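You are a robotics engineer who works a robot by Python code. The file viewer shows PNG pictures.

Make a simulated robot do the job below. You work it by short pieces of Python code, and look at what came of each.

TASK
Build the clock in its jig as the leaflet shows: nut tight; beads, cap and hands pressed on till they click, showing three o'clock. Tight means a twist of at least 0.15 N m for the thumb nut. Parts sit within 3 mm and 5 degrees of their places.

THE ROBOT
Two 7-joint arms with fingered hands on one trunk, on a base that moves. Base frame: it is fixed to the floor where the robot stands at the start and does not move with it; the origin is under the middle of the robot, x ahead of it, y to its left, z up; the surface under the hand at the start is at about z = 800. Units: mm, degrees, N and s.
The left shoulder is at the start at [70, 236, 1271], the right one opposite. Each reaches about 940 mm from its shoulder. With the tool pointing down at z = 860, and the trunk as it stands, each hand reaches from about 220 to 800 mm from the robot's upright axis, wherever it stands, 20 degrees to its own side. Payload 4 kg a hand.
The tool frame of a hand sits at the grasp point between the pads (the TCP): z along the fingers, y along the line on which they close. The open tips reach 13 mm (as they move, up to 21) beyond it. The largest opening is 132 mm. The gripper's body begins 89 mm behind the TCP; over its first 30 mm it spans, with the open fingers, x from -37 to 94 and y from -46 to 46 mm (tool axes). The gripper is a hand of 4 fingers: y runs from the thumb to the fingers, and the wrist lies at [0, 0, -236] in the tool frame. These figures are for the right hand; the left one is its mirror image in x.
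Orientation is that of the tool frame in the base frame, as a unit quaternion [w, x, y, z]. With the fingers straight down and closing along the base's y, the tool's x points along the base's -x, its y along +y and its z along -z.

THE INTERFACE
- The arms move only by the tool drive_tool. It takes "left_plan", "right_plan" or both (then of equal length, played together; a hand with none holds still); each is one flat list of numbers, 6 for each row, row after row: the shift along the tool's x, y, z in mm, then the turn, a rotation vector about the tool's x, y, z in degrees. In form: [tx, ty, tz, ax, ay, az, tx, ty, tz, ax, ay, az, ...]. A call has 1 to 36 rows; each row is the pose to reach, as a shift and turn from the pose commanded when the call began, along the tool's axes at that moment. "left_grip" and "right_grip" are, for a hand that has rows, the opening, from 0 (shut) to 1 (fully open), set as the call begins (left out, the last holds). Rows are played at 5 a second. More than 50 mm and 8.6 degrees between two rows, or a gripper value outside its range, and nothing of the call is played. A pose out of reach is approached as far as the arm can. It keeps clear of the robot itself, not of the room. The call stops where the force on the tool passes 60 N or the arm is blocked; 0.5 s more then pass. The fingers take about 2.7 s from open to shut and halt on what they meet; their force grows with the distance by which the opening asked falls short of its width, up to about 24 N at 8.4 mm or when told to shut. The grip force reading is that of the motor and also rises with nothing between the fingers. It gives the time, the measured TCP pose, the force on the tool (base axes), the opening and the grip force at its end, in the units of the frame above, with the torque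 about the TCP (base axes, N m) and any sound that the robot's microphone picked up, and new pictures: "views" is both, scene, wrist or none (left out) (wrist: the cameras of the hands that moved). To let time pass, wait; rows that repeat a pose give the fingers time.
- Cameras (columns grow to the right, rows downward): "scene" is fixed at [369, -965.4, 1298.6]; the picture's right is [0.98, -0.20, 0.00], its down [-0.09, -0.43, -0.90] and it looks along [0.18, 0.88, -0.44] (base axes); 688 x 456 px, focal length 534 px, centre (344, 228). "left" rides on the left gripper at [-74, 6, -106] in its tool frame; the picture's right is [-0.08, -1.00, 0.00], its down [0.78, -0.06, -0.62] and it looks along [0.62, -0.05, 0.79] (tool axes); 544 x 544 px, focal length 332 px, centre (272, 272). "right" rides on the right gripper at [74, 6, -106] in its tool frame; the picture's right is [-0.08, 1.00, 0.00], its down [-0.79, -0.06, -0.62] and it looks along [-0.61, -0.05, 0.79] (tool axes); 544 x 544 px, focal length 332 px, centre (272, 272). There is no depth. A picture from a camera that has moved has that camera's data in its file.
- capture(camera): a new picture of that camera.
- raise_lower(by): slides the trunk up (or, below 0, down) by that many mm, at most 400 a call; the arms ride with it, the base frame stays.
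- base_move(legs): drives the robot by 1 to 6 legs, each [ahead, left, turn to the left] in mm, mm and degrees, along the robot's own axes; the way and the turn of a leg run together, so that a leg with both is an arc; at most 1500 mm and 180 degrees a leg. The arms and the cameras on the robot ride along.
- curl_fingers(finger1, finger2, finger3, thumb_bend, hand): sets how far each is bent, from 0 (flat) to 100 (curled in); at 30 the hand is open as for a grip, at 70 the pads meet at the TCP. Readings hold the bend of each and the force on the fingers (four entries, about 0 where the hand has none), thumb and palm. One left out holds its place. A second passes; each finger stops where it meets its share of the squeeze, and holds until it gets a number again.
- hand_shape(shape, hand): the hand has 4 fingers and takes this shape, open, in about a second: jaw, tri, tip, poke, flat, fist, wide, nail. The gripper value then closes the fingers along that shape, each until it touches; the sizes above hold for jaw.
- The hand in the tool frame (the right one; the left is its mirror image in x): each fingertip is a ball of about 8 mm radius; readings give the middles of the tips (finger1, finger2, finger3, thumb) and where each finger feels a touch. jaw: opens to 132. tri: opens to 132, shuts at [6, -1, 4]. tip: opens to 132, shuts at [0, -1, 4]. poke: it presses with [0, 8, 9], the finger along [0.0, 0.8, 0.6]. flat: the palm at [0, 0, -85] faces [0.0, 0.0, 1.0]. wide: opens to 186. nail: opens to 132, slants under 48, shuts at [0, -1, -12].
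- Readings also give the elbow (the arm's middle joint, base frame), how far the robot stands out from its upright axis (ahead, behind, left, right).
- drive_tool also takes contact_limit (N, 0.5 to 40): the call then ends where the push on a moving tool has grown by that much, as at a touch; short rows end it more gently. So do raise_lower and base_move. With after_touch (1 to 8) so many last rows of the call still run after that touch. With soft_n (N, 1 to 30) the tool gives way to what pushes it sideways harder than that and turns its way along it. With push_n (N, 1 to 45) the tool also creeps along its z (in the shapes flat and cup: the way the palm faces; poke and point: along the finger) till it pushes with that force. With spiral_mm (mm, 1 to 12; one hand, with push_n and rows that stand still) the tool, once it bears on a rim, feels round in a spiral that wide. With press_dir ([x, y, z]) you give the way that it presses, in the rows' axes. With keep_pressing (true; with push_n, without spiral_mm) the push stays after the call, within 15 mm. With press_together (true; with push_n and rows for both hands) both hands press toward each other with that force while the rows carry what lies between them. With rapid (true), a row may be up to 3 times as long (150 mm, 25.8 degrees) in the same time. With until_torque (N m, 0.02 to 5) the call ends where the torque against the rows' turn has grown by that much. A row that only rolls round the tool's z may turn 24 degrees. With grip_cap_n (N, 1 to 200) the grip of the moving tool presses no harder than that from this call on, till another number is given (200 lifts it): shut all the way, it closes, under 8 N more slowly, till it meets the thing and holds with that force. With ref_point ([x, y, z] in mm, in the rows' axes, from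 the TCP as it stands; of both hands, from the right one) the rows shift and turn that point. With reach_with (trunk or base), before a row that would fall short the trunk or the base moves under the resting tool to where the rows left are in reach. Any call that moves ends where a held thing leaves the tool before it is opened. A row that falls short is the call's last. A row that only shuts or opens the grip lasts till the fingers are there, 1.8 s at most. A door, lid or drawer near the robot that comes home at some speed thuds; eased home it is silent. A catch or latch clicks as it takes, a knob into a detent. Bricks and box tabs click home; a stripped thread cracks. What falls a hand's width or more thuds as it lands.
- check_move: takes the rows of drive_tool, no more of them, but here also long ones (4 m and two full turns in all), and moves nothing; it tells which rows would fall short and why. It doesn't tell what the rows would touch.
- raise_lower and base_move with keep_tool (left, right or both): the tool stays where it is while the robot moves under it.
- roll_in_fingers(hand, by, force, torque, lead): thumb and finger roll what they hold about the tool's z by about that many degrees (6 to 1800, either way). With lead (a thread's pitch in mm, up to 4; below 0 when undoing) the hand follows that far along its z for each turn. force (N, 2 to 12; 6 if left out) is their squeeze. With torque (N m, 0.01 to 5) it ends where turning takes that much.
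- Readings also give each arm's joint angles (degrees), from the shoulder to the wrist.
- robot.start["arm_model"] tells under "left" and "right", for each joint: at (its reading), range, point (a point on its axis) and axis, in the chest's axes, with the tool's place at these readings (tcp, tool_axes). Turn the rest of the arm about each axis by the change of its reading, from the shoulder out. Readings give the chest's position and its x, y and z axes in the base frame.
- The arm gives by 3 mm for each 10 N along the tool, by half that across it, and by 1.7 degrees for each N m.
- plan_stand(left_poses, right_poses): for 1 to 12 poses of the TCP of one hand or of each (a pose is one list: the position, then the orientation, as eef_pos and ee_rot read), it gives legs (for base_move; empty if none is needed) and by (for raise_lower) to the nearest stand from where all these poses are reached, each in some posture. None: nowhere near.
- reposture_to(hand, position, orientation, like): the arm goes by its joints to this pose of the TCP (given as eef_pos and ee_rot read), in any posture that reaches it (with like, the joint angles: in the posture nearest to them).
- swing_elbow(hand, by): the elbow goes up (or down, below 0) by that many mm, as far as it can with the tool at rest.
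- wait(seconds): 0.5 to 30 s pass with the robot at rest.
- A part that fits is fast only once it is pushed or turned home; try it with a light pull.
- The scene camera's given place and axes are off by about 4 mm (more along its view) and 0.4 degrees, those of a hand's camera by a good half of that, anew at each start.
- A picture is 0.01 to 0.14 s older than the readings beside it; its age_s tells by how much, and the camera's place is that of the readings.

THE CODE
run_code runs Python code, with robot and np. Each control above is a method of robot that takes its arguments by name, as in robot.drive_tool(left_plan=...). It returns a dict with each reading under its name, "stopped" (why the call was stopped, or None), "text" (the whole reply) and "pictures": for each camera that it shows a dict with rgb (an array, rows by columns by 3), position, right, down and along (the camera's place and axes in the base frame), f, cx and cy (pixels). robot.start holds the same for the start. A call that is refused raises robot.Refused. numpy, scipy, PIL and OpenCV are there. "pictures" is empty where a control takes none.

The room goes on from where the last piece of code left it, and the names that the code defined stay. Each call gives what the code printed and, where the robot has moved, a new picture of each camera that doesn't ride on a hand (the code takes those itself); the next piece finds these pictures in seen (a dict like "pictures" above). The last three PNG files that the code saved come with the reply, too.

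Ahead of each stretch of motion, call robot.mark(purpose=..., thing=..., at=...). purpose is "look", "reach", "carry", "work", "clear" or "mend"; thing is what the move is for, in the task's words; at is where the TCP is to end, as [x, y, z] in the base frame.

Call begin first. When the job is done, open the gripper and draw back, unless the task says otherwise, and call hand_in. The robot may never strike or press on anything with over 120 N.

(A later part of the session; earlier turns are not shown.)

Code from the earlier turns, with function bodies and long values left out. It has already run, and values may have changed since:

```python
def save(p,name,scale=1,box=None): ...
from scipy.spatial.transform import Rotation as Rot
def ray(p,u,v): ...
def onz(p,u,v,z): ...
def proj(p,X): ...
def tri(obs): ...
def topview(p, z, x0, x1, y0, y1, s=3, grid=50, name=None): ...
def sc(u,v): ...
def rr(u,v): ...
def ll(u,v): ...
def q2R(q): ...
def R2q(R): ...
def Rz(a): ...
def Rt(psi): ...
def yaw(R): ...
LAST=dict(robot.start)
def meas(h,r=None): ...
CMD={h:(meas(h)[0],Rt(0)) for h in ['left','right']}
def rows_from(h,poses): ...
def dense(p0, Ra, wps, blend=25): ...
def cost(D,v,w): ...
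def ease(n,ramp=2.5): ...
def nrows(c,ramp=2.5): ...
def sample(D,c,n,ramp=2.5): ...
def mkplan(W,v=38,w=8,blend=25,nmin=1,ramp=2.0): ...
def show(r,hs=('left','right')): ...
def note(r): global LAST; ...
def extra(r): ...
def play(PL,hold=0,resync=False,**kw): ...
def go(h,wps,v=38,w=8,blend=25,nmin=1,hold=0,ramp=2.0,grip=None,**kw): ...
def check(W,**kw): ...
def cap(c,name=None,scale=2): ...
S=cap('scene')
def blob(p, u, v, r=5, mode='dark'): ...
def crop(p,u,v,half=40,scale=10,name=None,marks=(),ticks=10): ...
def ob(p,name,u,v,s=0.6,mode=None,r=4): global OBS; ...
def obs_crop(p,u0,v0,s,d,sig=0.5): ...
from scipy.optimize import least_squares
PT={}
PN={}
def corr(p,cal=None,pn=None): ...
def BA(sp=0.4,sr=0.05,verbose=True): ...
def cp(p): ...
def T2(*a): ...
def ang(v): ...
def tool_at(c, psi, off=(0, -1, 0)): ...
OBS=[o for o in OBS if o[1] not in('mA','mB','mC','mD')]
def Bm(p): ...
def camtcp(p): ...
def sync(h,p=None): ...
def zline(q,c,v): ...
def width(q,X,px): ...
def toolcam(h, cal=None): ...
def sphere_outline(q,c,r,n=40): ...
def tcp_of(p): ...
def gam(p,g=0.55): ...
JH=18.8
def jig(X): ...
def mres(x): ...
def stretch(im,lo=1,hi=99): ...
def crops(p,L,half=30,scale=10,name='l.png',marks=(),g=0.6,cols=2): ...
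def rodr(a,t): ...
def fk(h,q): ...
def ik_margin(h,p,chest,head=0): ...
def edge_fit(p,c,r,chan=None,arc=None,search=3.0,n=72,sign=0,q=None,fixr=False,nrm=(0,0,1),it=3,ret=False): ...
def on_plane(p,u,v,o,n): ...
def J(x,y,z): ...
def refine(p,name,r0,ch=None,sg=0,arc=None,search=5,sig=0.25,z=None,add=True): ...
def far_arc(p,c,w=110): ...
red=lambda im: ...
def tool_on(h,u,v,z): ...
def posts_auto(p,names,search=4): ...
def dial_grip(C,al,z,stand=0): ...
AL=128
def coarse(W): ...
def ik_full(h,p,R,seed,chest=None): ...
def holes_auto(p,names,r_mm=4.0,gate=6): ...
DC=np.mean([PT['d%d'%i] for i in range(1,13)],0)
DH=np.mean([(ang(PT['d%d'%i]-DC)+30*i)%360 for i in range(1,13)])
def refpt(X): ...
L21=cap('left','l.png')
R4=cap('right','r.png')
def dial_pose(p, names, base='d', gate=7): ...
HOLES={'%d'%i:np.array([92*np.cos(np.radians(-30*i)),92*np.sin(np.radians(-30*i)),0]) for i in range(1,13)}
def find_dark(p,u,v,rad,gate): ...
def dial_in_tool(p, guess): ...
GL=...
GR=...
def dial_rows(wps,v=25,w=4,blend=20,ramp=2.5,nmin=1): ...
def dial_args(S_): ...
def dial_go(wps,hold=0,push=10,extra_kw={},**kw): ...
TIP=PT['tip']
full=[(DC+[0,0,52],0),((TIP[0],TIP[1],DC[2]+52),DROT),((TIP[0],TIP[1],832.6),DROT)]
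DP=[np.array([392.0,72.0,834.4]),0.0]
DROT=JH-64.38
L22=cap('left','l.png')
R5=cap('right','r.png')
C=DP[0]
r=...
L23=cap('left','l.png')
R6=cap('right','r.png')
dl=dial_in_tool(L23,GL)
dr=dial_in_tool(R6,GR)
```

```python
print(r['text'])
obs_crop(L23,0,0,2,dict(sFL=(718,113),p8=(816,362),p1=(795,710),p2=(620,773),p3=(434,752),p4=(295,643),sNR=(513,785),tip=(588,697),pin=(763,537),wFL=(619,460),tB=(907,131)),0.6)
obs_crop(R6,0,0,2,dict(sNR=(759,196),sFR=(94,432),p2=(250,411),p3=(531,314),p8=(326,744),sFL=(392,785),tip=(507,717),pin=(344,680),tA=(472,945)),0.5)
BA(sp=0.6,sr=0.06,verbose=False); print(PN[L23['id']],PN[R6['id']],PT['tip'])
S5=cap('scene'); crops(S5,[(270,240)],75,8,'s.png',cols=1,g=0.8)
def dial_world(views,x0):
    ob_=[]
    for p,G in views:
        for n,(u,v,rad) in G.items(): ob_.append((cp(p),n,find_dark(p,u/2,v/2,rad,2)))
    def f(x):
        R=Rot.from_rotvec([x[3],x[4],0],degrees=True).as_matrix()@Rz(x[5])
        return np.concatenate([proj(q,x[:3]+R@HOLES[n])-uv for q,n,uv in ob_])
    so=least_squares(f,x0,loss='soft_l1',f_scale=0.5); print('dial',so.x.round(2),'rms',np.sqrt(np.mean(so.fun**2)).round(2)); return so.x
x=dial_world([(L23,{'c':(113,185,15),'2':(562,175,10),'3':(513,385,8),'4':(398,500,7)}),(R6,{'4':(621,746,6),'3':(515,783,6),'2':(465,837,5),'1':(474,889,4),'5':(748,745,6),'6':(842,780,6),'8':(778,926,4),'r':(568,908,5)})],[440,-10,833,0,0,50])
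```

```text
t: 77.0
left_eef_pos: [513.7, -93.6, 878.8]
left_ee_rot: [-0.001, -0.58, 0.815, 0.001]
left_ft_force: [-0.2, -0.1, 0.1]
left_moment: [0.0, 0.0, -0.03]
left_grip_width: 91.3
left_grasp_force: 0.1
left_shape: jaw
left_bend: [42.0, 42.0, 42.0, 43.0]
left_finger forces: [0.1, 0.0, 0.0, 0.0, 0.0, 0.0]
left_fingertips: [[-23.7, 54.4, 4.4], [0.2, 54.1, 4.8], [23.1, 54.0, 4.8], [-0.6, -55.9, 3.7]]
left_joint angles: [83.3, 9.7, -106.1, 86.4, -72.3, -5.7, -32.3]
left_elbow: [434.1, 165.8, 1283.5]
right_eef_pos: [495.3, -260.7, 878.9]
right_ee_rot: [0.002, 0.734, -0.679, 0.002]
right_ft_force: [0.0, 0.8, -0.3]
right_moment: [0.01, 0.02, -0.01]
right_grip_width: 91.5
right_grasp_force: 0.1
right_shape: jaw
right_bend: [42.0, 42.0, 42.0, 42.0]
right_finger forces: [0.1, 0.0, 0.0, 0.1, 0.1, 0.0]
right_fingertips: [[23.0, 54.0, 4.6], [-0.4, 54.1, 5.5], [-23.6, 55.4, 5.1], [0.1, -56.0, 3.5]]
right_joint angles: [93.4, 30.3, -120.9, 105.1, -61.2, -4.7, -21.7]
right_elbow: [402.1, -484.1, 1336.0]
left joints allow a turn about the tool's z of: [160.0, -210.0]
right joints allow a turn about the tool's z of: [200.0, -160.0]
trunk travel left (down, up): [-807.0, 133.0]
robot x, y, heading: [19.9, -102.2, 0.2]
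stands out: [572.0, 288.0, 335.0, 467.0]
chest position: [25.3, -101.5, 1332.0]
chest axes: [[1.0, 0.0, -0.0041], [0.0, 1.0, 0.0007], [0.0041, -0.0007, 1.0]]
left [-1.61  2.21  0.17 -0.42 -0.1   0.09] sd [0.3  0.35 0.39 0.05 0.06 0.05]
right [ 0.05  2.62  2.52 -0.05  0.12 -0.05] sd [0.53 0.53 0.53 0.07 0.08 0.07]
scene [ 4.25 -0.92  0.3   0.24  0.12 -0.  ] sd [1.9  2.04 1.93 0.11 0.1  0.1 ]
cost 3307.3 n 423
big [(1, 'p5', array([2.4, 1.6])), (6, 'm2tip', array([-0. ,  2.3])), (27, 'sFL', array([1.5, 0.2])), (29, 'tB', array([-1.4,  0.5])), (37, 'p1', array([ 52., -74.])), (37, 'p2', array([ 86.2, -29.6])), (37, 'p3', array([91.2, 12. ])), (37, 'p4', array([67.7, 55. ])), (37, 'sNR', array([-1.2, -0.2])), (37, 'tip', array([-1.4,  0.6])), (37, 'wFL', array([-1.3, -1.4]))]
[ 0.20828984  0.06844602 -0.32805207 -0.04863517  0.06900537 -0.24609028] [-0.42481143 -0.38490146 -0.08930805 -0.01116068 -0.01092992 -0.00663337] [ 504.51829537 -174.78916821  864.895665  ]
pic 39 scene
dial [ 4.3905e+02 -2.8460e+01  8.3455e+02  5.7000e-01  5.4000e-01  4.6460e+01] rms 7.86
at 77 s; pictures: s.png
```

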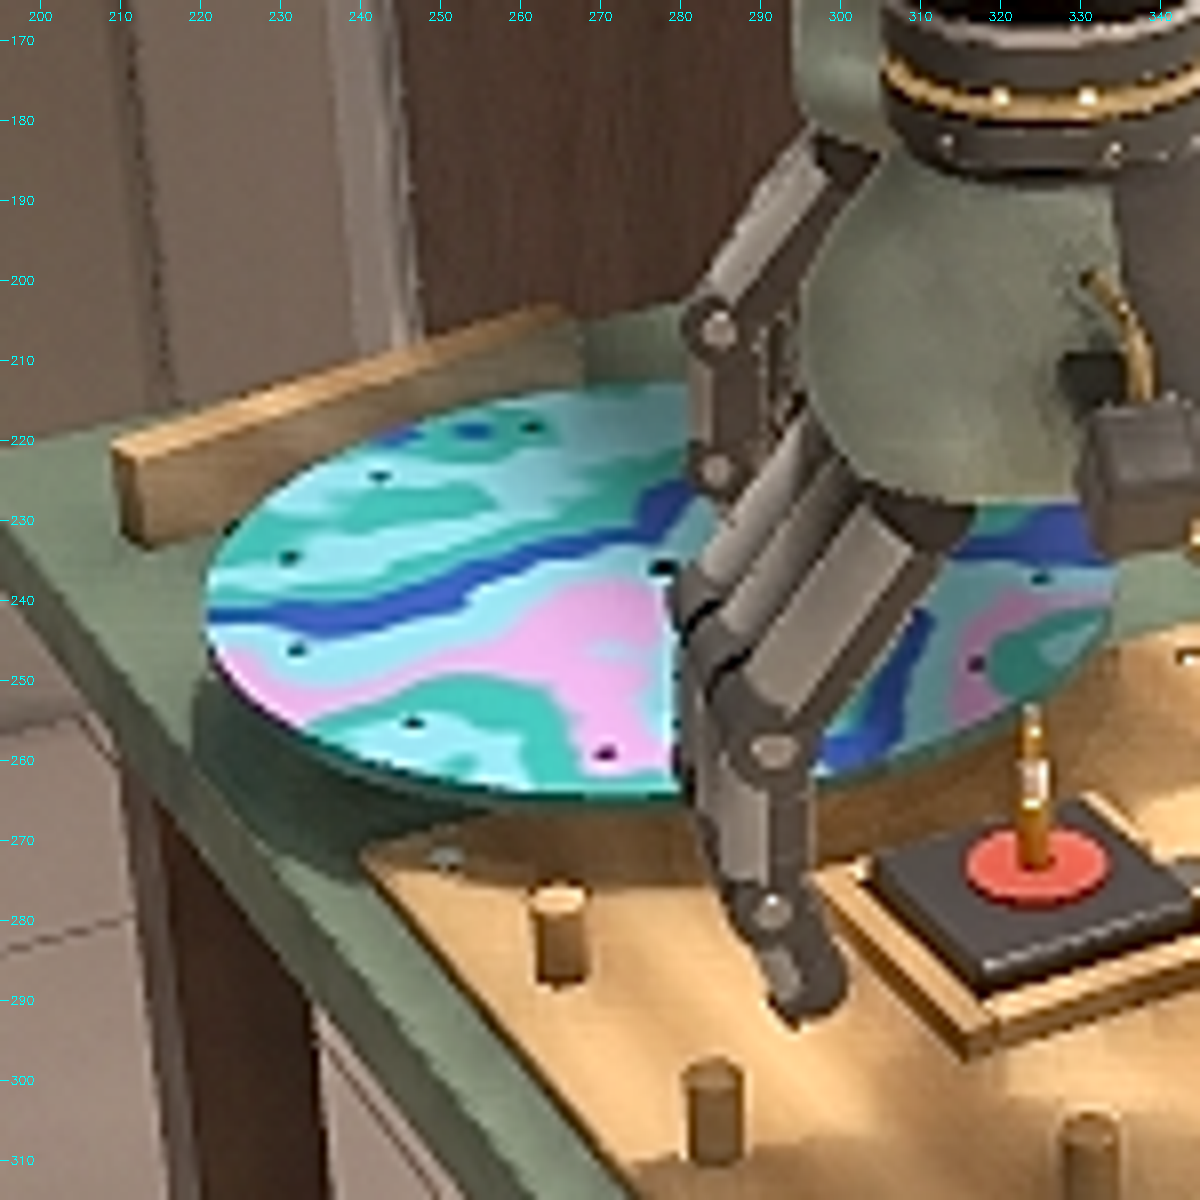

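```python
OBS=[o for o in OBS if not(o[0]==L23['id'] and o[1] in('p1','p2','p3','p4'))]
OBS=[o for o in OBS if not((o[0],o[1]) in[(1,'p5'),(6,'m2tip')])]
obs_crop(L23,0,0,2,dict(p2=(795,710),p3=(620,773),p4=(434,752),p5=(295,643)),0.6)
BA(sp=0.6,sr=0.06,verbose=False); print(PN[L23['id']],PN[R6['id']],PT['tip'])
JC=np.mean([PT['p%d'%i] for i in range(1,9)],0)
def dialR(x): return Rot.from_rotvec([x[3],x[4],0],degrees=True).as_matrix()@Rz(x[5])
x=dial_world([(L23,{'c':(113,185,15),'2':(562,175,10),'3':(513,385,8),'4':(398,500,7)}),(R6,{'4':(621,746,6),'3':(515,783,6),'2':(465,837,5),'1':(474,889,4),'5':(748,745,6),'6':(842,780,6),'9':(778,926,4),'r':(568,908,5)})],[440,-10,833,0,0,50])
XD=x; print(jig(x[:3]))
for p in (R6,S5): print({n:(proj(cp(p),x[:3]+dialR(x)@HOLES[n])*(2 if p is R6 else 1)).round(0).tolist() for n in HOLES})
q=cp(S5)
print('far rail top',[onz(q,195+a/8,165+b/8,828.2).round(0) for a,b in [(110,445),(132,460),(565,308),(583,325)]],'bottom',onz(q,195+143/8,165+550/8,800).round(0))
q=cp(S); print('near rail bottom corner',onz(q,230+145/15,223+415/15,800).round(0),onz(q,230+95/15,223+385/15,800).round(0),onz(q,230+400/15,223+305/15,800).round(0))
```

```text
left [-1.54  2.28  0.16 -0.42 -0.12  0.08] sd [0.3  0.35 0.39 0.05 0.06 0.05]
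right [-0.13  2.65  2.4  -0.05  0.14 -0.04] sd [0.53 0.53 0.53 0.07 0.08 0.06]
scene [ 4.51 -0.73  0.06  0.25  0.11 -0.  ] sd [1.89 2.03 1.93 0.11 0.1  0.1 ]
cost 208.3 n 419
big [(27, 'sFL', array([1.6, 0.1])), (29, 'tB', array([-1.4,  0.4])), (37, 'wFL', array([-0.4, -1.6]))]
[-0.22953623  0.23483033 -0.94193462 -0.05104128 -0.00815257 -0.01815891] [-3.58970323e-01 -3.61826859e-01 -2.76523872e-01 -3.37464943e-05
 -6.99085246e-04 -8.54745080e-03] [ 504.46936492 -174.69161522  865.07887685]
dial [ 4.3875e+02 -2.8040e+01  8.3436e+02  4.5000e-01  3.1000e-01  4.6370e+01] rms 0.2
[-14.32 159.93 834.36]
{'1': [474.0, 890.0], '2': [465.0, 838.0], '3': [515.0, 783.0], '4': [621.0, 746.0], '5': [748.0, 745.0], '6': [842.0, 781.0], '7': [873.0, 835.0], '8': [845.0, 888.0], '9': [778.0, 926.0], '10': [693.0, 946.0], '11': [605.0, 947.0], '12': [527.0, 927.0], 'c': [663.0, 864.0], 'r': [568.0, 908.0]}
{'1': [321.0, 226.0], '2': [325.0, 237.0], '3': [317.0, 248.0], '4': [297.0, 256.0], '5': [271.0, 259.0], '6': [247.0, 255.0], '7': [232.0, 246.0], '8': [231.0, 235.0], '9': [242.0, 225.0], '10': [262.0, 218.0], '11': [284.0, 216.0], '12': [306.0, 219.0], 'c': [278.0, 236.0], 'r': [297.0, 224.0]}
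far rail top [array([304.,  85., 828.]), array([310.,  74., 828.]), array([428., 153., 828.]), array([432., 140., 828.])] bottom [310.  79. 800.]
near rail bottom corner [363. -10. 800.] [356.   0. 800.] [397.  15. 800.]
at 77 s; pictures: none, as the robot has not moved
```

```python
DC2=XD[:3].copy(); DH2=XD[5]; DROT=JH-DH2; AL2=JH+67.5-DROT; print(AL2,DROT)
CMD['left']=(tcp_of(L23)[0],CMD['left'][1]); CMD['right']=(tcp_of(R6)[0],CMD['right'][1])
print(yaw(CMD['left'][1]),yaw(CMD['right'][1]))
CMD['right']=(CMD['right'][0],Rt(94.4)); CMD['left']=(CMD['left'][0],Rt(70.9))
G2=dial_grip(DC2,AL2,DC2[2]-8.5,3); print(G2)
robot.mark(purpose='mend',thing='dial',at=[round(x) for x in G2['right'][0]])
W={'left':[(J(10,170,884),86),((*G2['left'][0][:2],868),G2['left'][1])],'right':[(J(-18,-20,886),112),((*G2['right'][0][:2],868),G2['right'][1])]}
check(W,v=28)
r=play(mkplan(W,v=28,blend=40)); print(r['left_joint angles'],r['right_joint angles'])
r=note(robot.curl_fingers(hand='left',finger1=0)); print(r['left_fingertips'],r['left_bend'])
L24=cap('left','l.png');R7=cap('right','r.png')
```

```text
113.8664935303521 -27.5664935303521
70.66206447941582 94.17793552058417
{'left': (array([391.73979121,  80.97298662, 830.5565688 ]), np.float64(102.10855800976793)), 'right': (array([ 487.80353406, -136.1498795 ,  830.5565688 ]), np.float64(125.62442905093627))}
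10 rows: every row is in reach
left fingertips at the last pose, as now bent (base frame): [[334.0, 95.0, 861.0], [339.0, 73.0, 861.0], [344.0, 50.0, 861.0], [447.0, 95.0, 862.0]]
right fingertips at the last pose, as now bent (base frame): [[458.0, -184.0, 863.0], [444.0, -165.0, 863.0], [430.0, -147.0, 863.0], [534.0, -101.0, 865.0]]
t 79.5 stopped: None {}
  left pos [392.7  82.9 866.3] dcmd [ 1.   1.9 -1.7] yaw 102.1 z [ 0.001 -0.006 -1.   ] F [-1.1, -0.6, -0.9] M [0.0, 0.04, -0.01] w 91.3 g 0.0
  right pos [ 489.7 -134.2  867.3] dcmd [ 1.9  1.9 -0.7] yaw 125.6 z [-0.005 -0.004 -1.   ] F [-0.2, -0.5, 0.8] M [0.0, 0.02, -0.01] w 91.5 g 0.0
   ["left joints allow a turn about the tool's z of: [180.0, -170.0]", "right joints allow a turn about the tool's z of: [220.0, -140.0]"]
[82.4, 42.4, -112.0, 123.2, -69.4, -19.5, 0.4] [92.2, 10.5, -120.5, 96.5, -60.2, -1.2, -40.5]
[[-23.0, 90.3, -5.2], [0.2, 54.1, 4.8], [23.1, 54.0, 4.8], [0.0, -56.2, 3.7]] [15.0, 42.0, 42.0, 40.0]
pic 40 left
pic 41 right
at 81 s; pictures: scene, l.png, r.png
```

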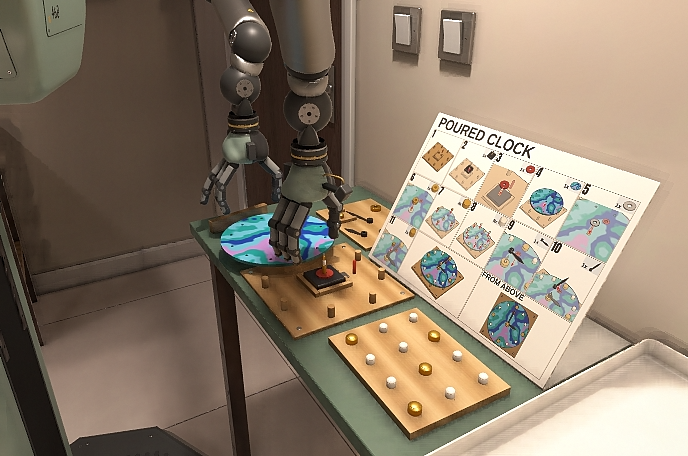

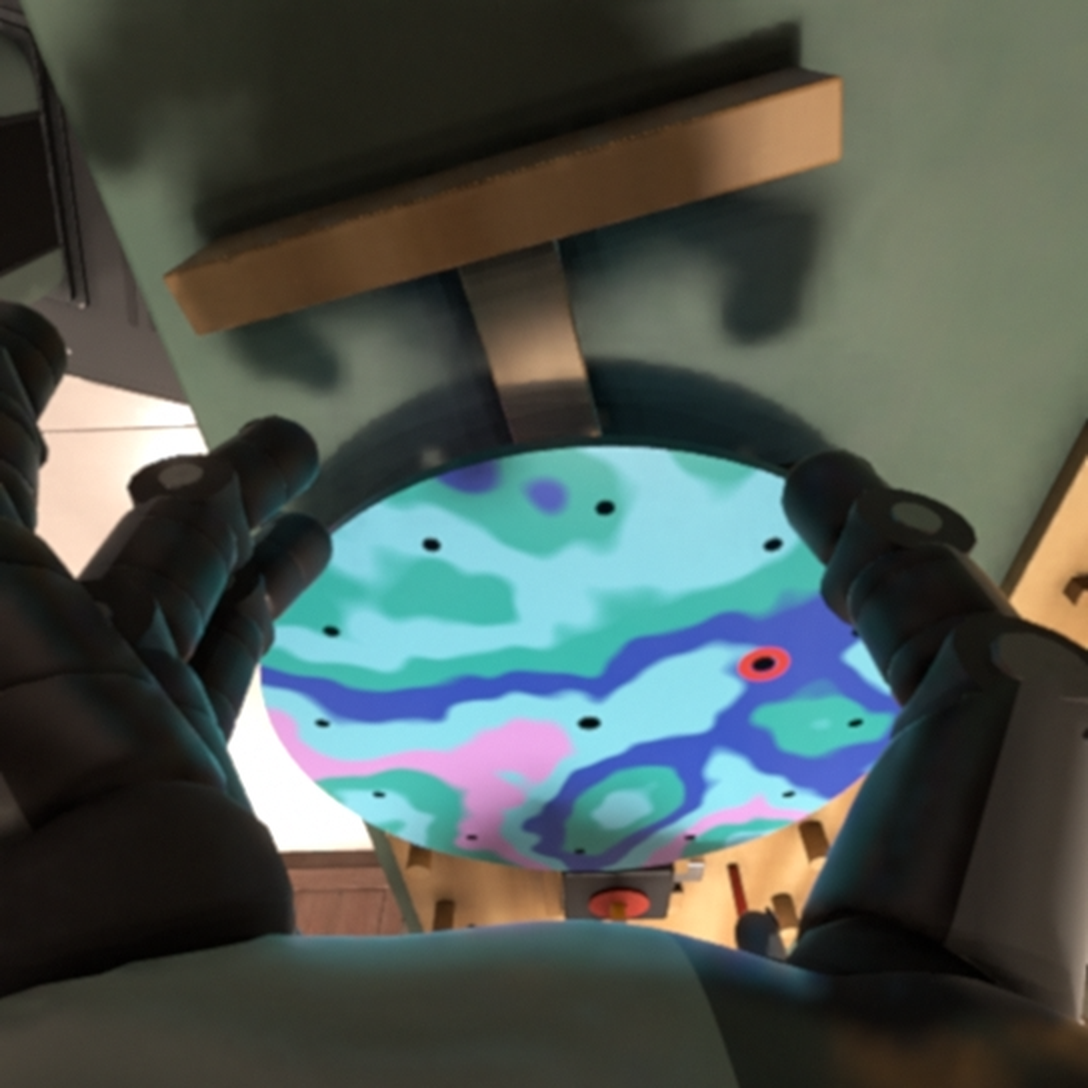

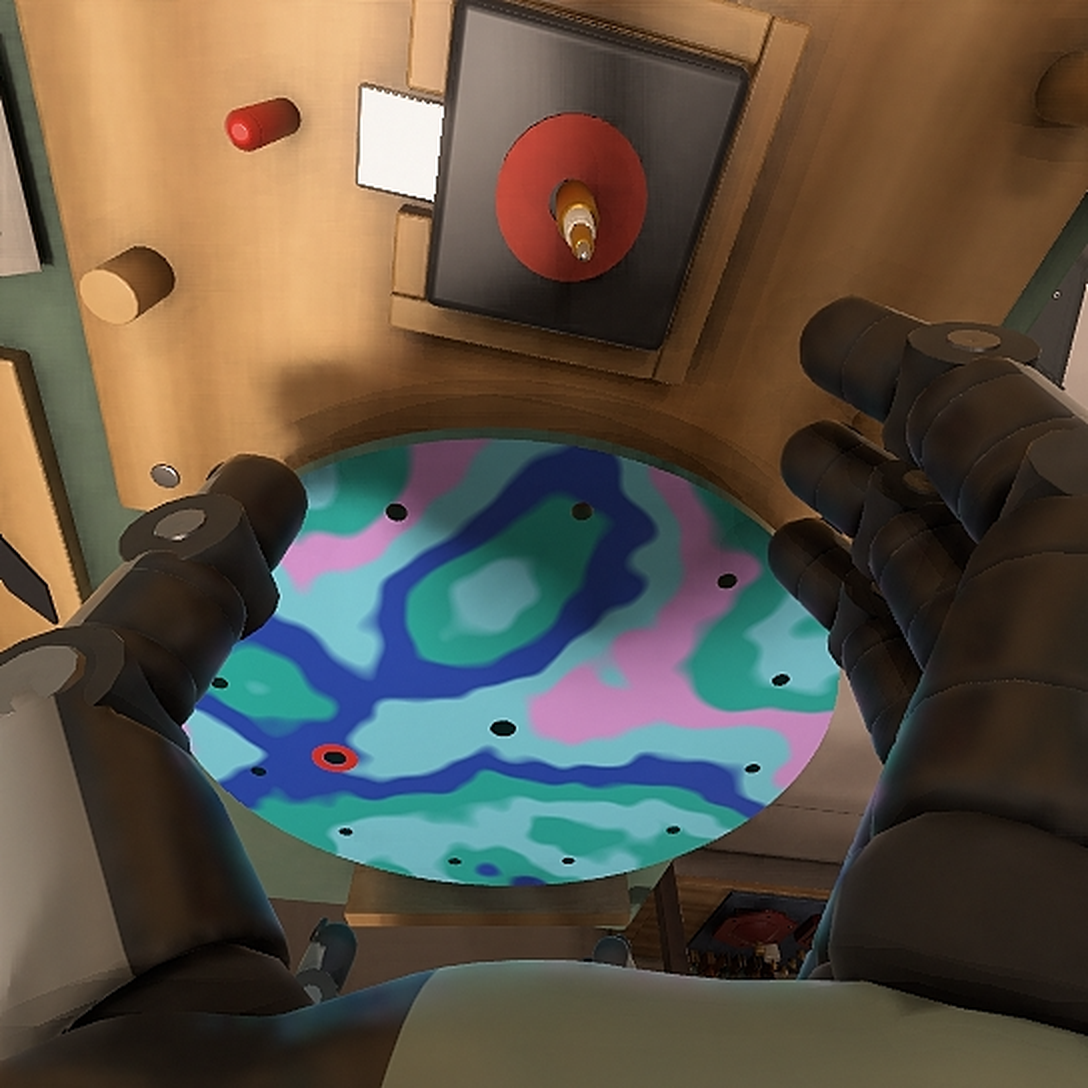

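```python
obs_crop(R7,0,0,2,dict(p8=(110,296),pin=(240,131),sFL=(164,475),tip=(583,256),wNL=(686,383),wFL=(391,327)),0.4)
G24={'10':(604,508),'11':(773,544),'9':(431,544),'8':(331,631),'7':(322,723),'6':(379,794),'5':(472,837),'4':(579,851),'3':(690,837),'2':(789,794),'1':(856,723),'c':(589,723),'r':(764,664)}
G7={'4':(582,511),'3':(396,512),'5':(727,581),'6':(781,680),'7':(752,768),'8':(673,830),'9':(568,861),'10':(455,861),'11':(346,831),'12':(258,771),'1':(220,683),'c':(503,728),'r':(335,757)}
for p,G in ((L24,G24),(R7,G7)):
    for n,(u,v) in G.items(): ob(p,'e'+n,*find_dark(p,u/2,v/2,8 if n in 'cr' or v<640 else 5,2),0.25)
for n in HOLES: PT['e'+n]=XD[:3]+dialR(XD)@HOLES[n]
for p,G in ((L23,{'c':(113,185,15),'2':(562,175,10),'3':(513,385,8),'4':(398,500,7)}),(R6,{'4':(621,746,6),'3':(515,783,6),'2':(465,837,5),'1':(474,889,4),'5':(748,745,6),'6':(842,780,6),'9':(778,926,4),'r':(568,908,5)})):
    for n,(u,v,rad) in G.items(): ob(p,'e'+n,*find_dark(p,u/2,v/2,rad,2),0.3)
BA(sp=0.6,sr=0.06,verbose=False); print(PN[L24['id']],PN[R7['id']],PT['tip'],PT['pin'])
JC=np.mean([PT['p%d'%i] for i in range(1,9)],0)
DC2=np.mean([PT['e%d'%i] for i in range(1,13)],0); DH2=np.mean([(ang(PT['e%d'%i]-DC2)+30*i)%360 for i in range(1,13)]); print(DC2,DH2,PT['ec'],np.linalg.norm(PT['er']-PT['ec']),ang(PT['er']-PT['ec']))
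print('pin from shaft',np.linalg.norm((PT['pin']-PT['tip'])[:2]),ang(PT['pin']-PT['tip']))
q=cp(L24); A,B=onz(q,201/2,334/2,828.2),onz(q,842/2,160/2,828.2); print('rail near edge',A,B)
nrm=np.cross(B-A,[0,0,1]); nrm/=np.linalg.norm(nrm)
G2=dial_grip(DC2,AL2,DC2[2]-8.5,2)
for h in G2:
    for t_ in LAST[h+'_fingertips']:
        X=G2[h][0]+Rt(G2[h][1])@np.array(t_); print(h,jig(X),'from rim',round(np.linalg.norm((X-DC2)[:2])-110,1),'from rail',round((X-A)@nrm,1))
crops(R7,[(290,105),(130,65),(251,364),(168,378)],25,11,'r.png')
```

```text
left [-1.55  2.3   0.16 -0.42 -0.11  0.09] sd [0.29 0.34 0.38 0.05 0.06 0.05]
right [ 0.37  2.5   2.69 -0.07  0.1  -0.08] sd [0.47 0.48 0.5  0.06 0.07 0.06]
scene [ 4.45 -0.51  0.11  0.26  0.11 -0.02] sd [1.88 2.03 1.92 0.11 0.1  0.1 ]
cost 253.0 n 466
big [(27, 'sFL', array([1.5, 0.3])), (29, 'tB', array([-1.4,  0.4])), (41, 'wNL', array([-2.4, -0. ]))]
[-0.22872282  0.89772161  0.00916303 -0.04535355 -0.00594071  0.00759136] [ 1.08475959 -0.16707026  0.65385835 -0.03721785  0.00521454 -0.01779488] [ 504.52300652 -174.56311998  865.00637722] [ 562.57633634 -154.58583632  833.78338191]
[438.76502155 -27.92697805 833.97272167] 46.3411295498473 [438.74663617 -27.87663501 833.86521635] 62.0361880739506 46.34850578365182
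pin from shaft 61.39447016098835 18.989339913879054
rail near edge [311.70490526  75.72465381 828.2       ] [430.7486062  146.44074654 828.2       ]
left [-110.6   310.75  835.37] from rim 68.8 from rail -13.3
left [-77.35 283.49 825.37] from rim 28.6 from rail 20.2
left [-79.92 260.73 825.37] from rim 10.2 from rail 41.9
left [ 32.22 270.83 826.47] from rim 10.2 from rail 55.2
right [-47.84   5.23 825.57] from rim 48.4 from rail 298.6
right [-54.71  27.6  824.67] from rim 28.5 from rail 275.2
right [-62.67  49.43 825.07] from rim 10.7 from rail 252.2
right [ 50.82  58.99 826.67] from rim 10.2 from rail 266.3
at 81 s; pictures: r.png
```

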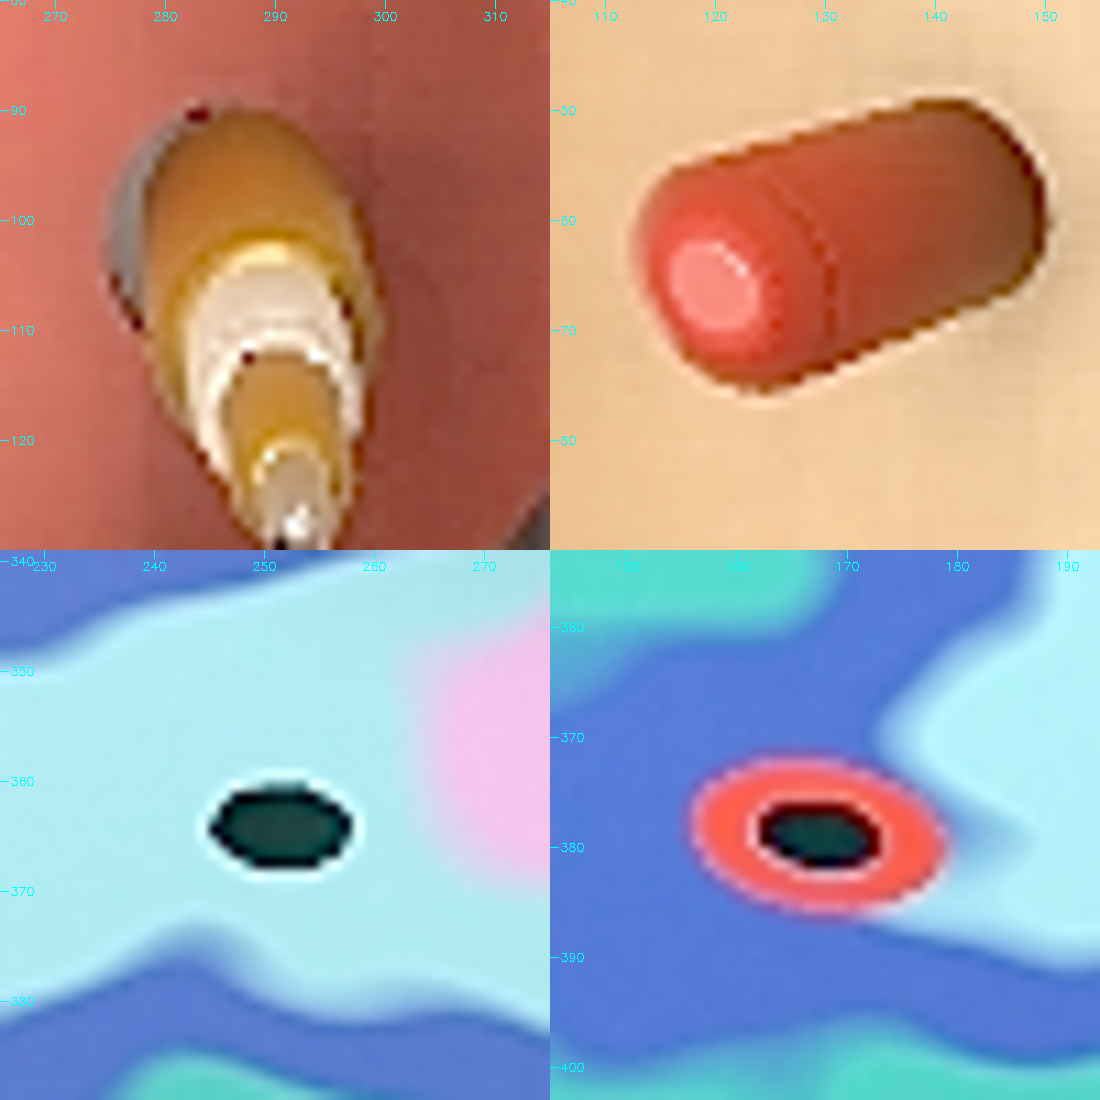

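```python
CMD['left']=(tcp_of(L24)[0],CMD['left'][1]); CMD['right']=(tcp_of(R7)[0],CMD['right'][1])
Ga=dial_grip(DC2,AL2,DC2[2]-4,4); Gb=dial_grip(DC2,AL2,DC2[2]-8.3,1)
W={h:[(Ga[h][0]+[0,0,14],Ga[h][1]),Ga[h],Gb[h]] for h in Ga}
r=play(mkplan(W,v=8,blend=4),contact_limit=6); print(r['left_fingertips'],r['left_finger forces'],r['right_finger forces'])
if not r['stopped']:
    DP=[DC2.copy(),0.0]
    r=dial_go([(DC2,0)],hold=8,push=18)
L25=cap('left','l.png');R8=cap('right','r.png')
```

```text
t 83.0 stopped: None {}
  left pos [393.7  80.3 831.6] dcmd [1.1 1.  1.2] yaw 102.1 z [ 0.001 -0.006 -1.   ] F [0.6, -0.5, -0.1] M [0.0, -0.03, 0.0] w 147.8 g 0.0
  right pos [ 487.  -132.8  829. ] dcmd [-0.   1.4 -1.4] yaw 125.5 z [-0.005 -0.004 -1.   ] F [0.1, -0.5, 0.2] M [0.01, -0.02, 0.01] w 91.5 g 0.0
   ["left joints allow a turn about the tool's z of: [180.0, -180.0]", "right joints allow a turn about the tool's z of: [230.0, -140.0]"]
[[-22.8, 104.1, -12.6], [0.2, 54.1, 4.8], [23.1, 54.0, 4.8], [0.0, -56.2, 3.7]] [0.0, 0.0, 0.0, 0.0, 0.0, 0.1] [0.0, 0.0, 0.0, 0.0, 0.0, 0.0]
t 85.3 stopped: None {}
  left pos [396.2  73.8 828.9] dcmd [ 3.6 -5.5 -1.5] yaw 102.3 z [-0.007  0.008 -1.   ] F [-6.4, 16.3, 0.3] M [0.02, -0.05, 0.16] w 147.7 g 9.2
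  right pos [ 485.3 -128.4  829.3] dcmd [-1.7  5.8 -1.1] yaw 125.3 z [ 0.002 -0.019 -1.   ] F [5.6, -17.9, 1.2] M [0.05, -0.08, 0.14] w 94.2 g 0.1
["left joints allow a turn about the tool's z of: [180.0, -180.0]", "right joints allow a turn about the tool's z of: [220.0, -140.0]"]
left [0.0, 0.1, 7.5, 0.0, 10.9, 0.0] [None, None, [26.9, 55.4, -0.7], [7.1, -54.8, -0.5]] [-5.17, 13.59, 0.06] [77.7, 38.6, -112.8, 116.9, -66.8, -22.1, -1.9]
right [0.0, 0.0, 10.8, 0.0, 9.6, 0.0] [None, None, [-27.0, 55.2, 3.5], [-7.2, -55.0, 0.0]] [5.29, -13.61, 0.66] [87.7, 7.8, -122.2, 92.1, -58.6, -4.0, -41.4]
pic 42 left
pic 43 right
at 85 s; pictures: scene, l.png, r.png
```

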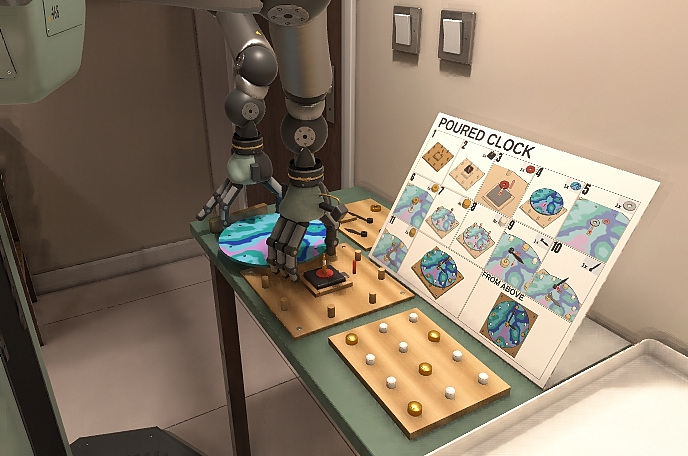

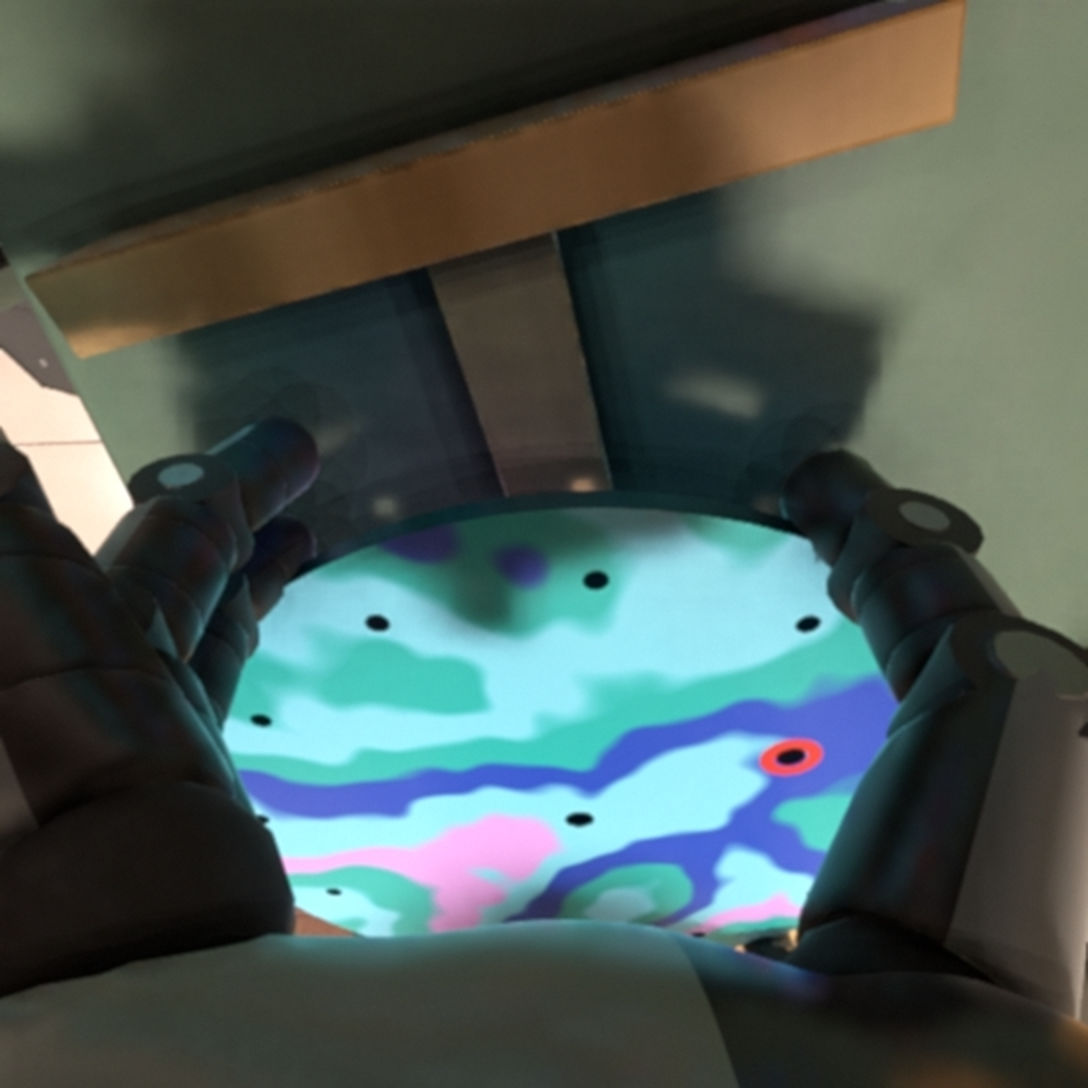

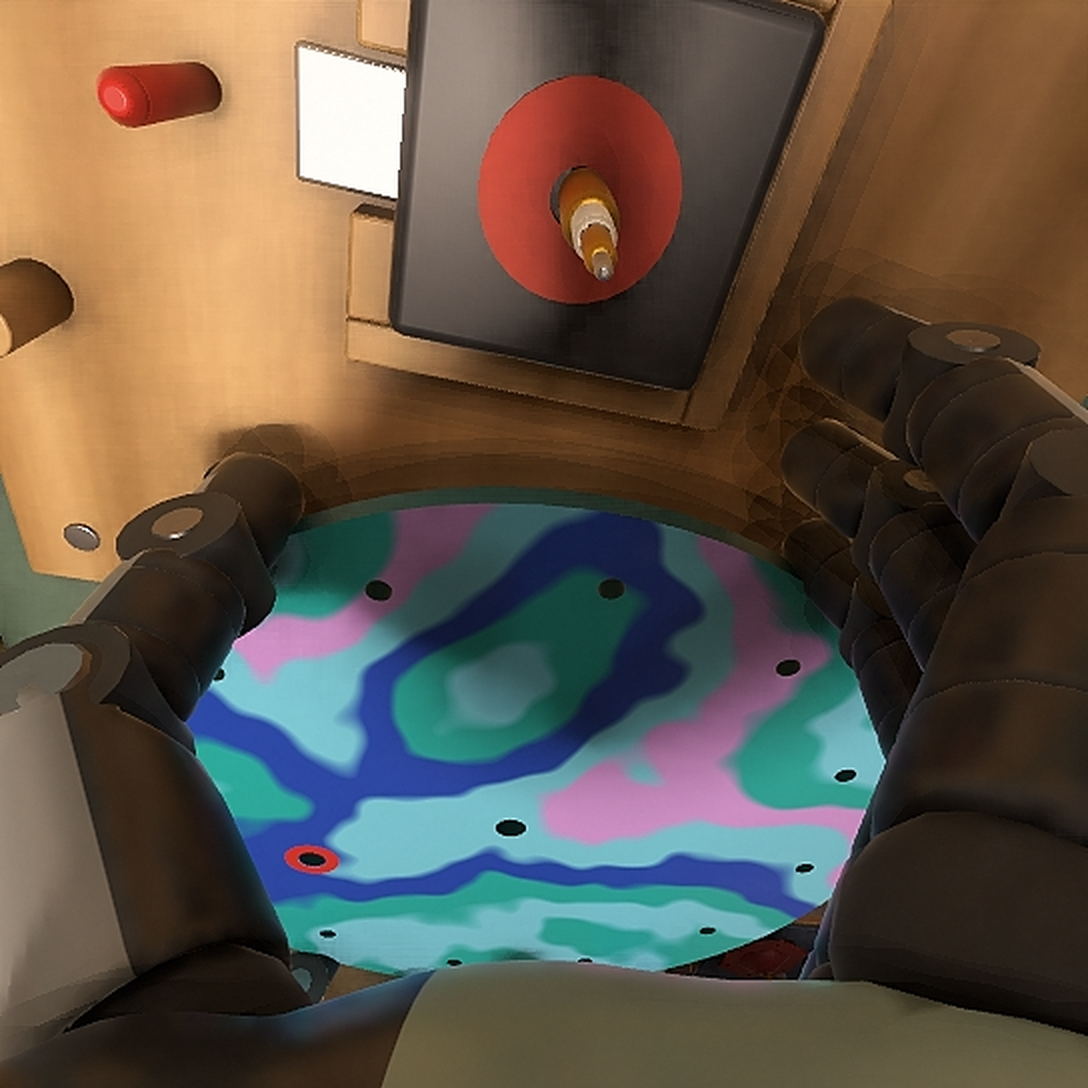

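```python
GL={'10':(596,580),'11':(808,624),'9':(377,623),'8':(261,720),'6':(334,891),'c':(579,819),'r':(791,757)}
GR={'4':(611,589),'3':(378,591),'5':(788,667),'6':(845,775),'7':(804,868),'8':(708,931),'11':(328,934),'c':(511,828),'r':(312,859)}
def dial_state(pl,pr,verbose=True):
    out={}
    for h,p,G in (('left',pl,GL),('right',pr,GR)):
        d=dial_in_tool(p,G); t,R=tcp_of(p); out[h]=(t+R@d[0],R@d[1],d)
        print('  world',h,out[h][0].round(2),ang(out[h][1][:,0]).round(2),out[h][1][:,2].round(4))
    return out
st=dial_state(L25,R8)
for h,p in (('left',L25),('right',R8)): CMD[h]=(0.5*(tcp_of(p)[0]+p['tcp']),CMD[h][1])
C=0.5*(st['left'][0]+st['right'][0]); DP=[C,0.0]
DROT=ang(PT['pin']-PT['tip'])-0.5*(ang(st['left'][1][:,0])+ang(st['right'][1][:,0])); TIP=PT['tip']; print(C,DROT)
robot.mark(purpose='carry',thing='dial',at=[498,-286,829])
r=dial_go([((C[0],C[1],879),0)],v=7,push=18,ramp=2.5)
L26=cap('left','l.png');R9=cap('right','r.png'); st=dial_state(L26,R9)
```

```text
left [ 1.0848e+02 -1.6800e+01 -6.7300e+00  7.0000e-02  9.0000e-02  5.5500e+00] rms 0.05
  world left [435.36 -29.58 832.91] 46.39 [ 0.0039 -0.0079  1.    ]
right [-108.87  -17.09   -6.44    0.42   -1.58    5.11] rms 0.1
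  world right [436.33 -29.01 834.02] 46.51 [ 0.006  -0.01    0.9999]
[435.8455861  -29.29847582 833.46486054] -27.461403322560866
t 87.6 stopped: None {}
  left pos [395.7  73.6 872.5] dcmd [-0.4  0.2 -1.2] yaw 102.3 z [-0.006  0.005 -1.   ] F [-6.4, 17.5, -0.6] M [0.01, -0.03, 0.08] w 147.9 g 9.2
  right pos [ 484.5 -129.5  874.8] dcmd [-0.9 -1.4 -0.1] yaw 125.5 z [ 0.01  -0.021 -1.   ] F [6.2, -16.5, -0.8] M [-0.05, 0.02, 0.12] w 92.6 g 0.1
["left joints allow a turn about the tool's z of: [180.0, -170.0]", "right joints allow a turn about the tool's z of: [220.0, -150.0]"]
left [0.0, 0.1, 7.9, 0.0, 10.4, 0.0] [None, None, [26.9, 55.3, 0.2], [7.0, -55.0, -1.6]] None [82.2, 40.1, -110.0, 122.4, -72.0, -18.3, 2.8]
right [0.0, 0.0, 12.7, 0.0, 11.2, 0.0] [None, None, [-26.9, 53.4, 1.1], [-6.5, -54.6, 0.6]] None [92.3, 9.8, -119.0, 97.4, -62.2, -2.0, -38.8]
pic 44 left
pic 45 right
left [ 1.0843e+02 -1.6830e+01 -7.0100e+00  1.0000e-02  3.8000e-01  5.6100e+00] rms 0.05
  world left [436.6  -28.07 878.66] 46.46 [ 4.7e-03 -9.0e-04  1.0e+00]
right [-1.0915e+02 -1.8060e+01 -6.1900e+00  1.0000e-02 -1.3200e+00  5.2300e+00] rms 0.07
  world right [436.08 -28.05 878.2 ] 46.41 [ 0.0058 -0.0013  1.    ]
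at 88 s; pictures: scene, l.png, r.png
```

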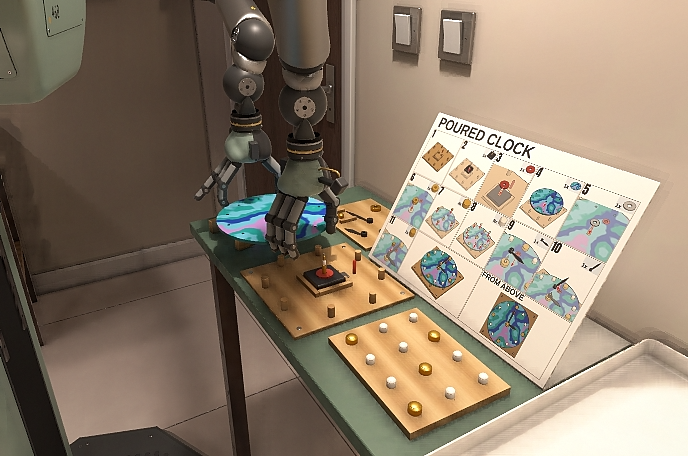

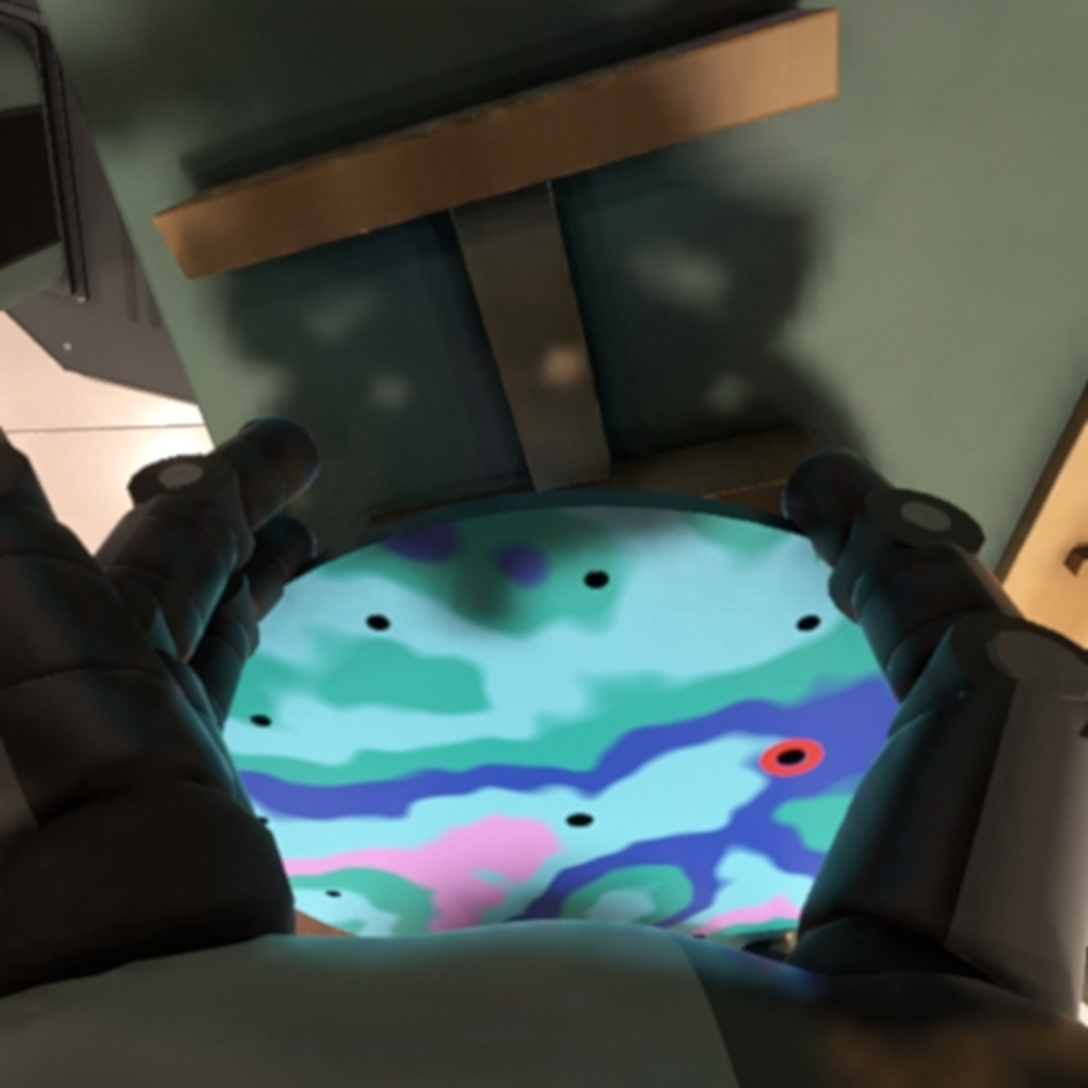

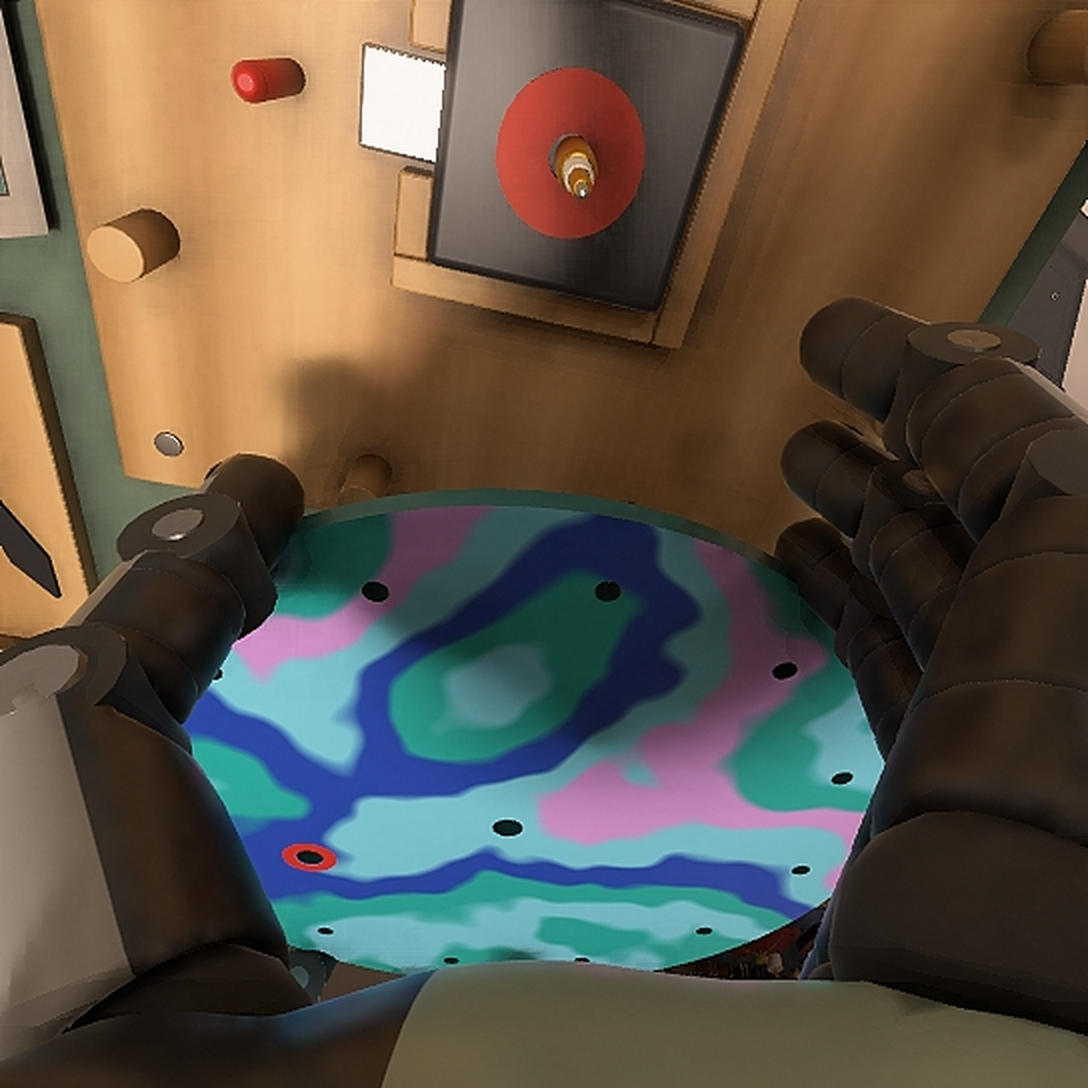

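```python
C=0.5*(st['left'][0]+st['right'][0]); DP[0]=C.copy(); E=np.array([TIP[0],TIP[1],877.5])
r=dial_go([(C+(E-C)*0.3,DROT*0.3)],v=6.5,w=2,push=18,ramp=3)
L27=cap('left');R10=cap('right'); st=dial_state(L27,R10)
ok=abs(st['left'][2][0][2]+7)<1.5 and abs(st['right'][2][0][2]+6.2)<1.5 and np.linalg.norm(r['left_ft_force'])>13
print('ok',ok)
if ok:
    DP[0]=0.5*(st['left'][0]+st['right'][0])
    r=dial_go([(E,DROT)],v=6.5,w=2,push=18,ramp=3,hold=1)
    L28=cap('left','l.png');R11=cap('right','r.png'); st=dial_state(L28,R11)
```

```text
t 90.3 stopped: None {}
  left pos [431.4  34.4 872.4] dcmd [-0.1  0.3 -1. ] yaw 94.0 z [-0.006  0.011 -1.   ] F [-3.2, 17.7, -1.1] M [-0.02, 0.05, 0.08] w 148.4 g 9.7
  right pos [ 489.1 -179.6  873.7] dcmd [-1.9 -1.6 -0.9] yaw 117.5 z [ 0.004 -0.012 -1.   ] F [4.1, -18.4, -1.0] M [-0.04, -0.03, 0.13] w 92.2 g 0.0
["left joints allow a turn about the tool's z of: [180.0, -180.0]", "right joints allow a turn about the tool's z of: [210.0, -150.0]"]
left [0.1, 0.0, 8.0, 0.0, 10.8, 0.1] [None, None, [27.2, 56.4, -0.7], [5.7, -55.7, -1.3]] None [82.7, 32.2, -108.4, 114.4, -72.6, -14.6, -5.0]
right [0.1, 0.0, 12.9, 0.0, 11.0, 0.0] [None, None, [-26.9, 51.6, 0.8], [-7.0, -55.5, 0.1]] None [92.3, 17.9, -119.5, 101.2, -61.8, -3.8, -35.5]
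pic 46 left
pic 47 right
left [ 1.0817e+02 -1.6600e+01 -6.5200e+00 -6.3000e-01  1.0000e-02  5.9400e+00] rms 0.09
  world left [455.55 -73.61 878.83] 37.79 [ 0.0185 -0.0092  0.9998]
right [-109.47  -19.02   -7.24   -0.59   -1.65    5.64] rms 0.1
  world right [455.87 -72.98 879.94] 37.91 [ 0.0186 -0.0102  0.9998]
ok True
t 94.9 stopped: None {}
  left pos [513.7 -66.2 871.1] dcmd [-3.3 -1.1 -0.4] yaw 74.9 z [-0.005  0.014 -1.   ] F [3.0, 18.0, 0.0] M [-0.01, 0.05, 0.07] w 148.3 g 9.5
  right pos [ 498.9 -285.4  871.9] dcmd [-4.5 -0.3 -0.8] yaw 98.3 z [-0.    -0.016 -1.   ] F [-2.1, -17.6, -1.4] M [-0.05, -0.03, 0.02] w 91.4 g 0.0
["left joints allow a turn about the tool's z of: [160.0, -200.0]", "right joints allow a turn about the tool's z of: [210.0, -150.0]"]
left [0.0, 0.1, 8.6, 0.1, 10.5, 0.0] [None, None, [27.8, 57.3, -1.9], [5.8, -56.3, -1.1]] None [83.8, 13.1, -107.4, 89.3, -71.8, -5.9, -28.8]
right [0.0, 0.1, 11.2, 0.0, 11.1, 0.0] [None, None, [-26.5, 52.5, -0.2], [-7.2, -54.6, -0.4]] None [92.5, 33.7, -120.4, 104.7, -62.1, -5.7, -29.0]
pic 48 left
pic 49 right
left [107.89 -16.02  -7.21  -0.97   0.42   6.09] rms 0.11
  world left [ 500.96 -174.68  877.07] 18.7 [ 0.0231 -0.0119  0.9997]
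right [-107.33  -17.54   -8.09    0.27    0.32    4.97] rms 3.45
  world right [ 500.29 -176.45  877.1 ] 19.56 [-0.0019  0.0215  0.9998]
at 95 s; pictures: scene, l.png, r.png
```

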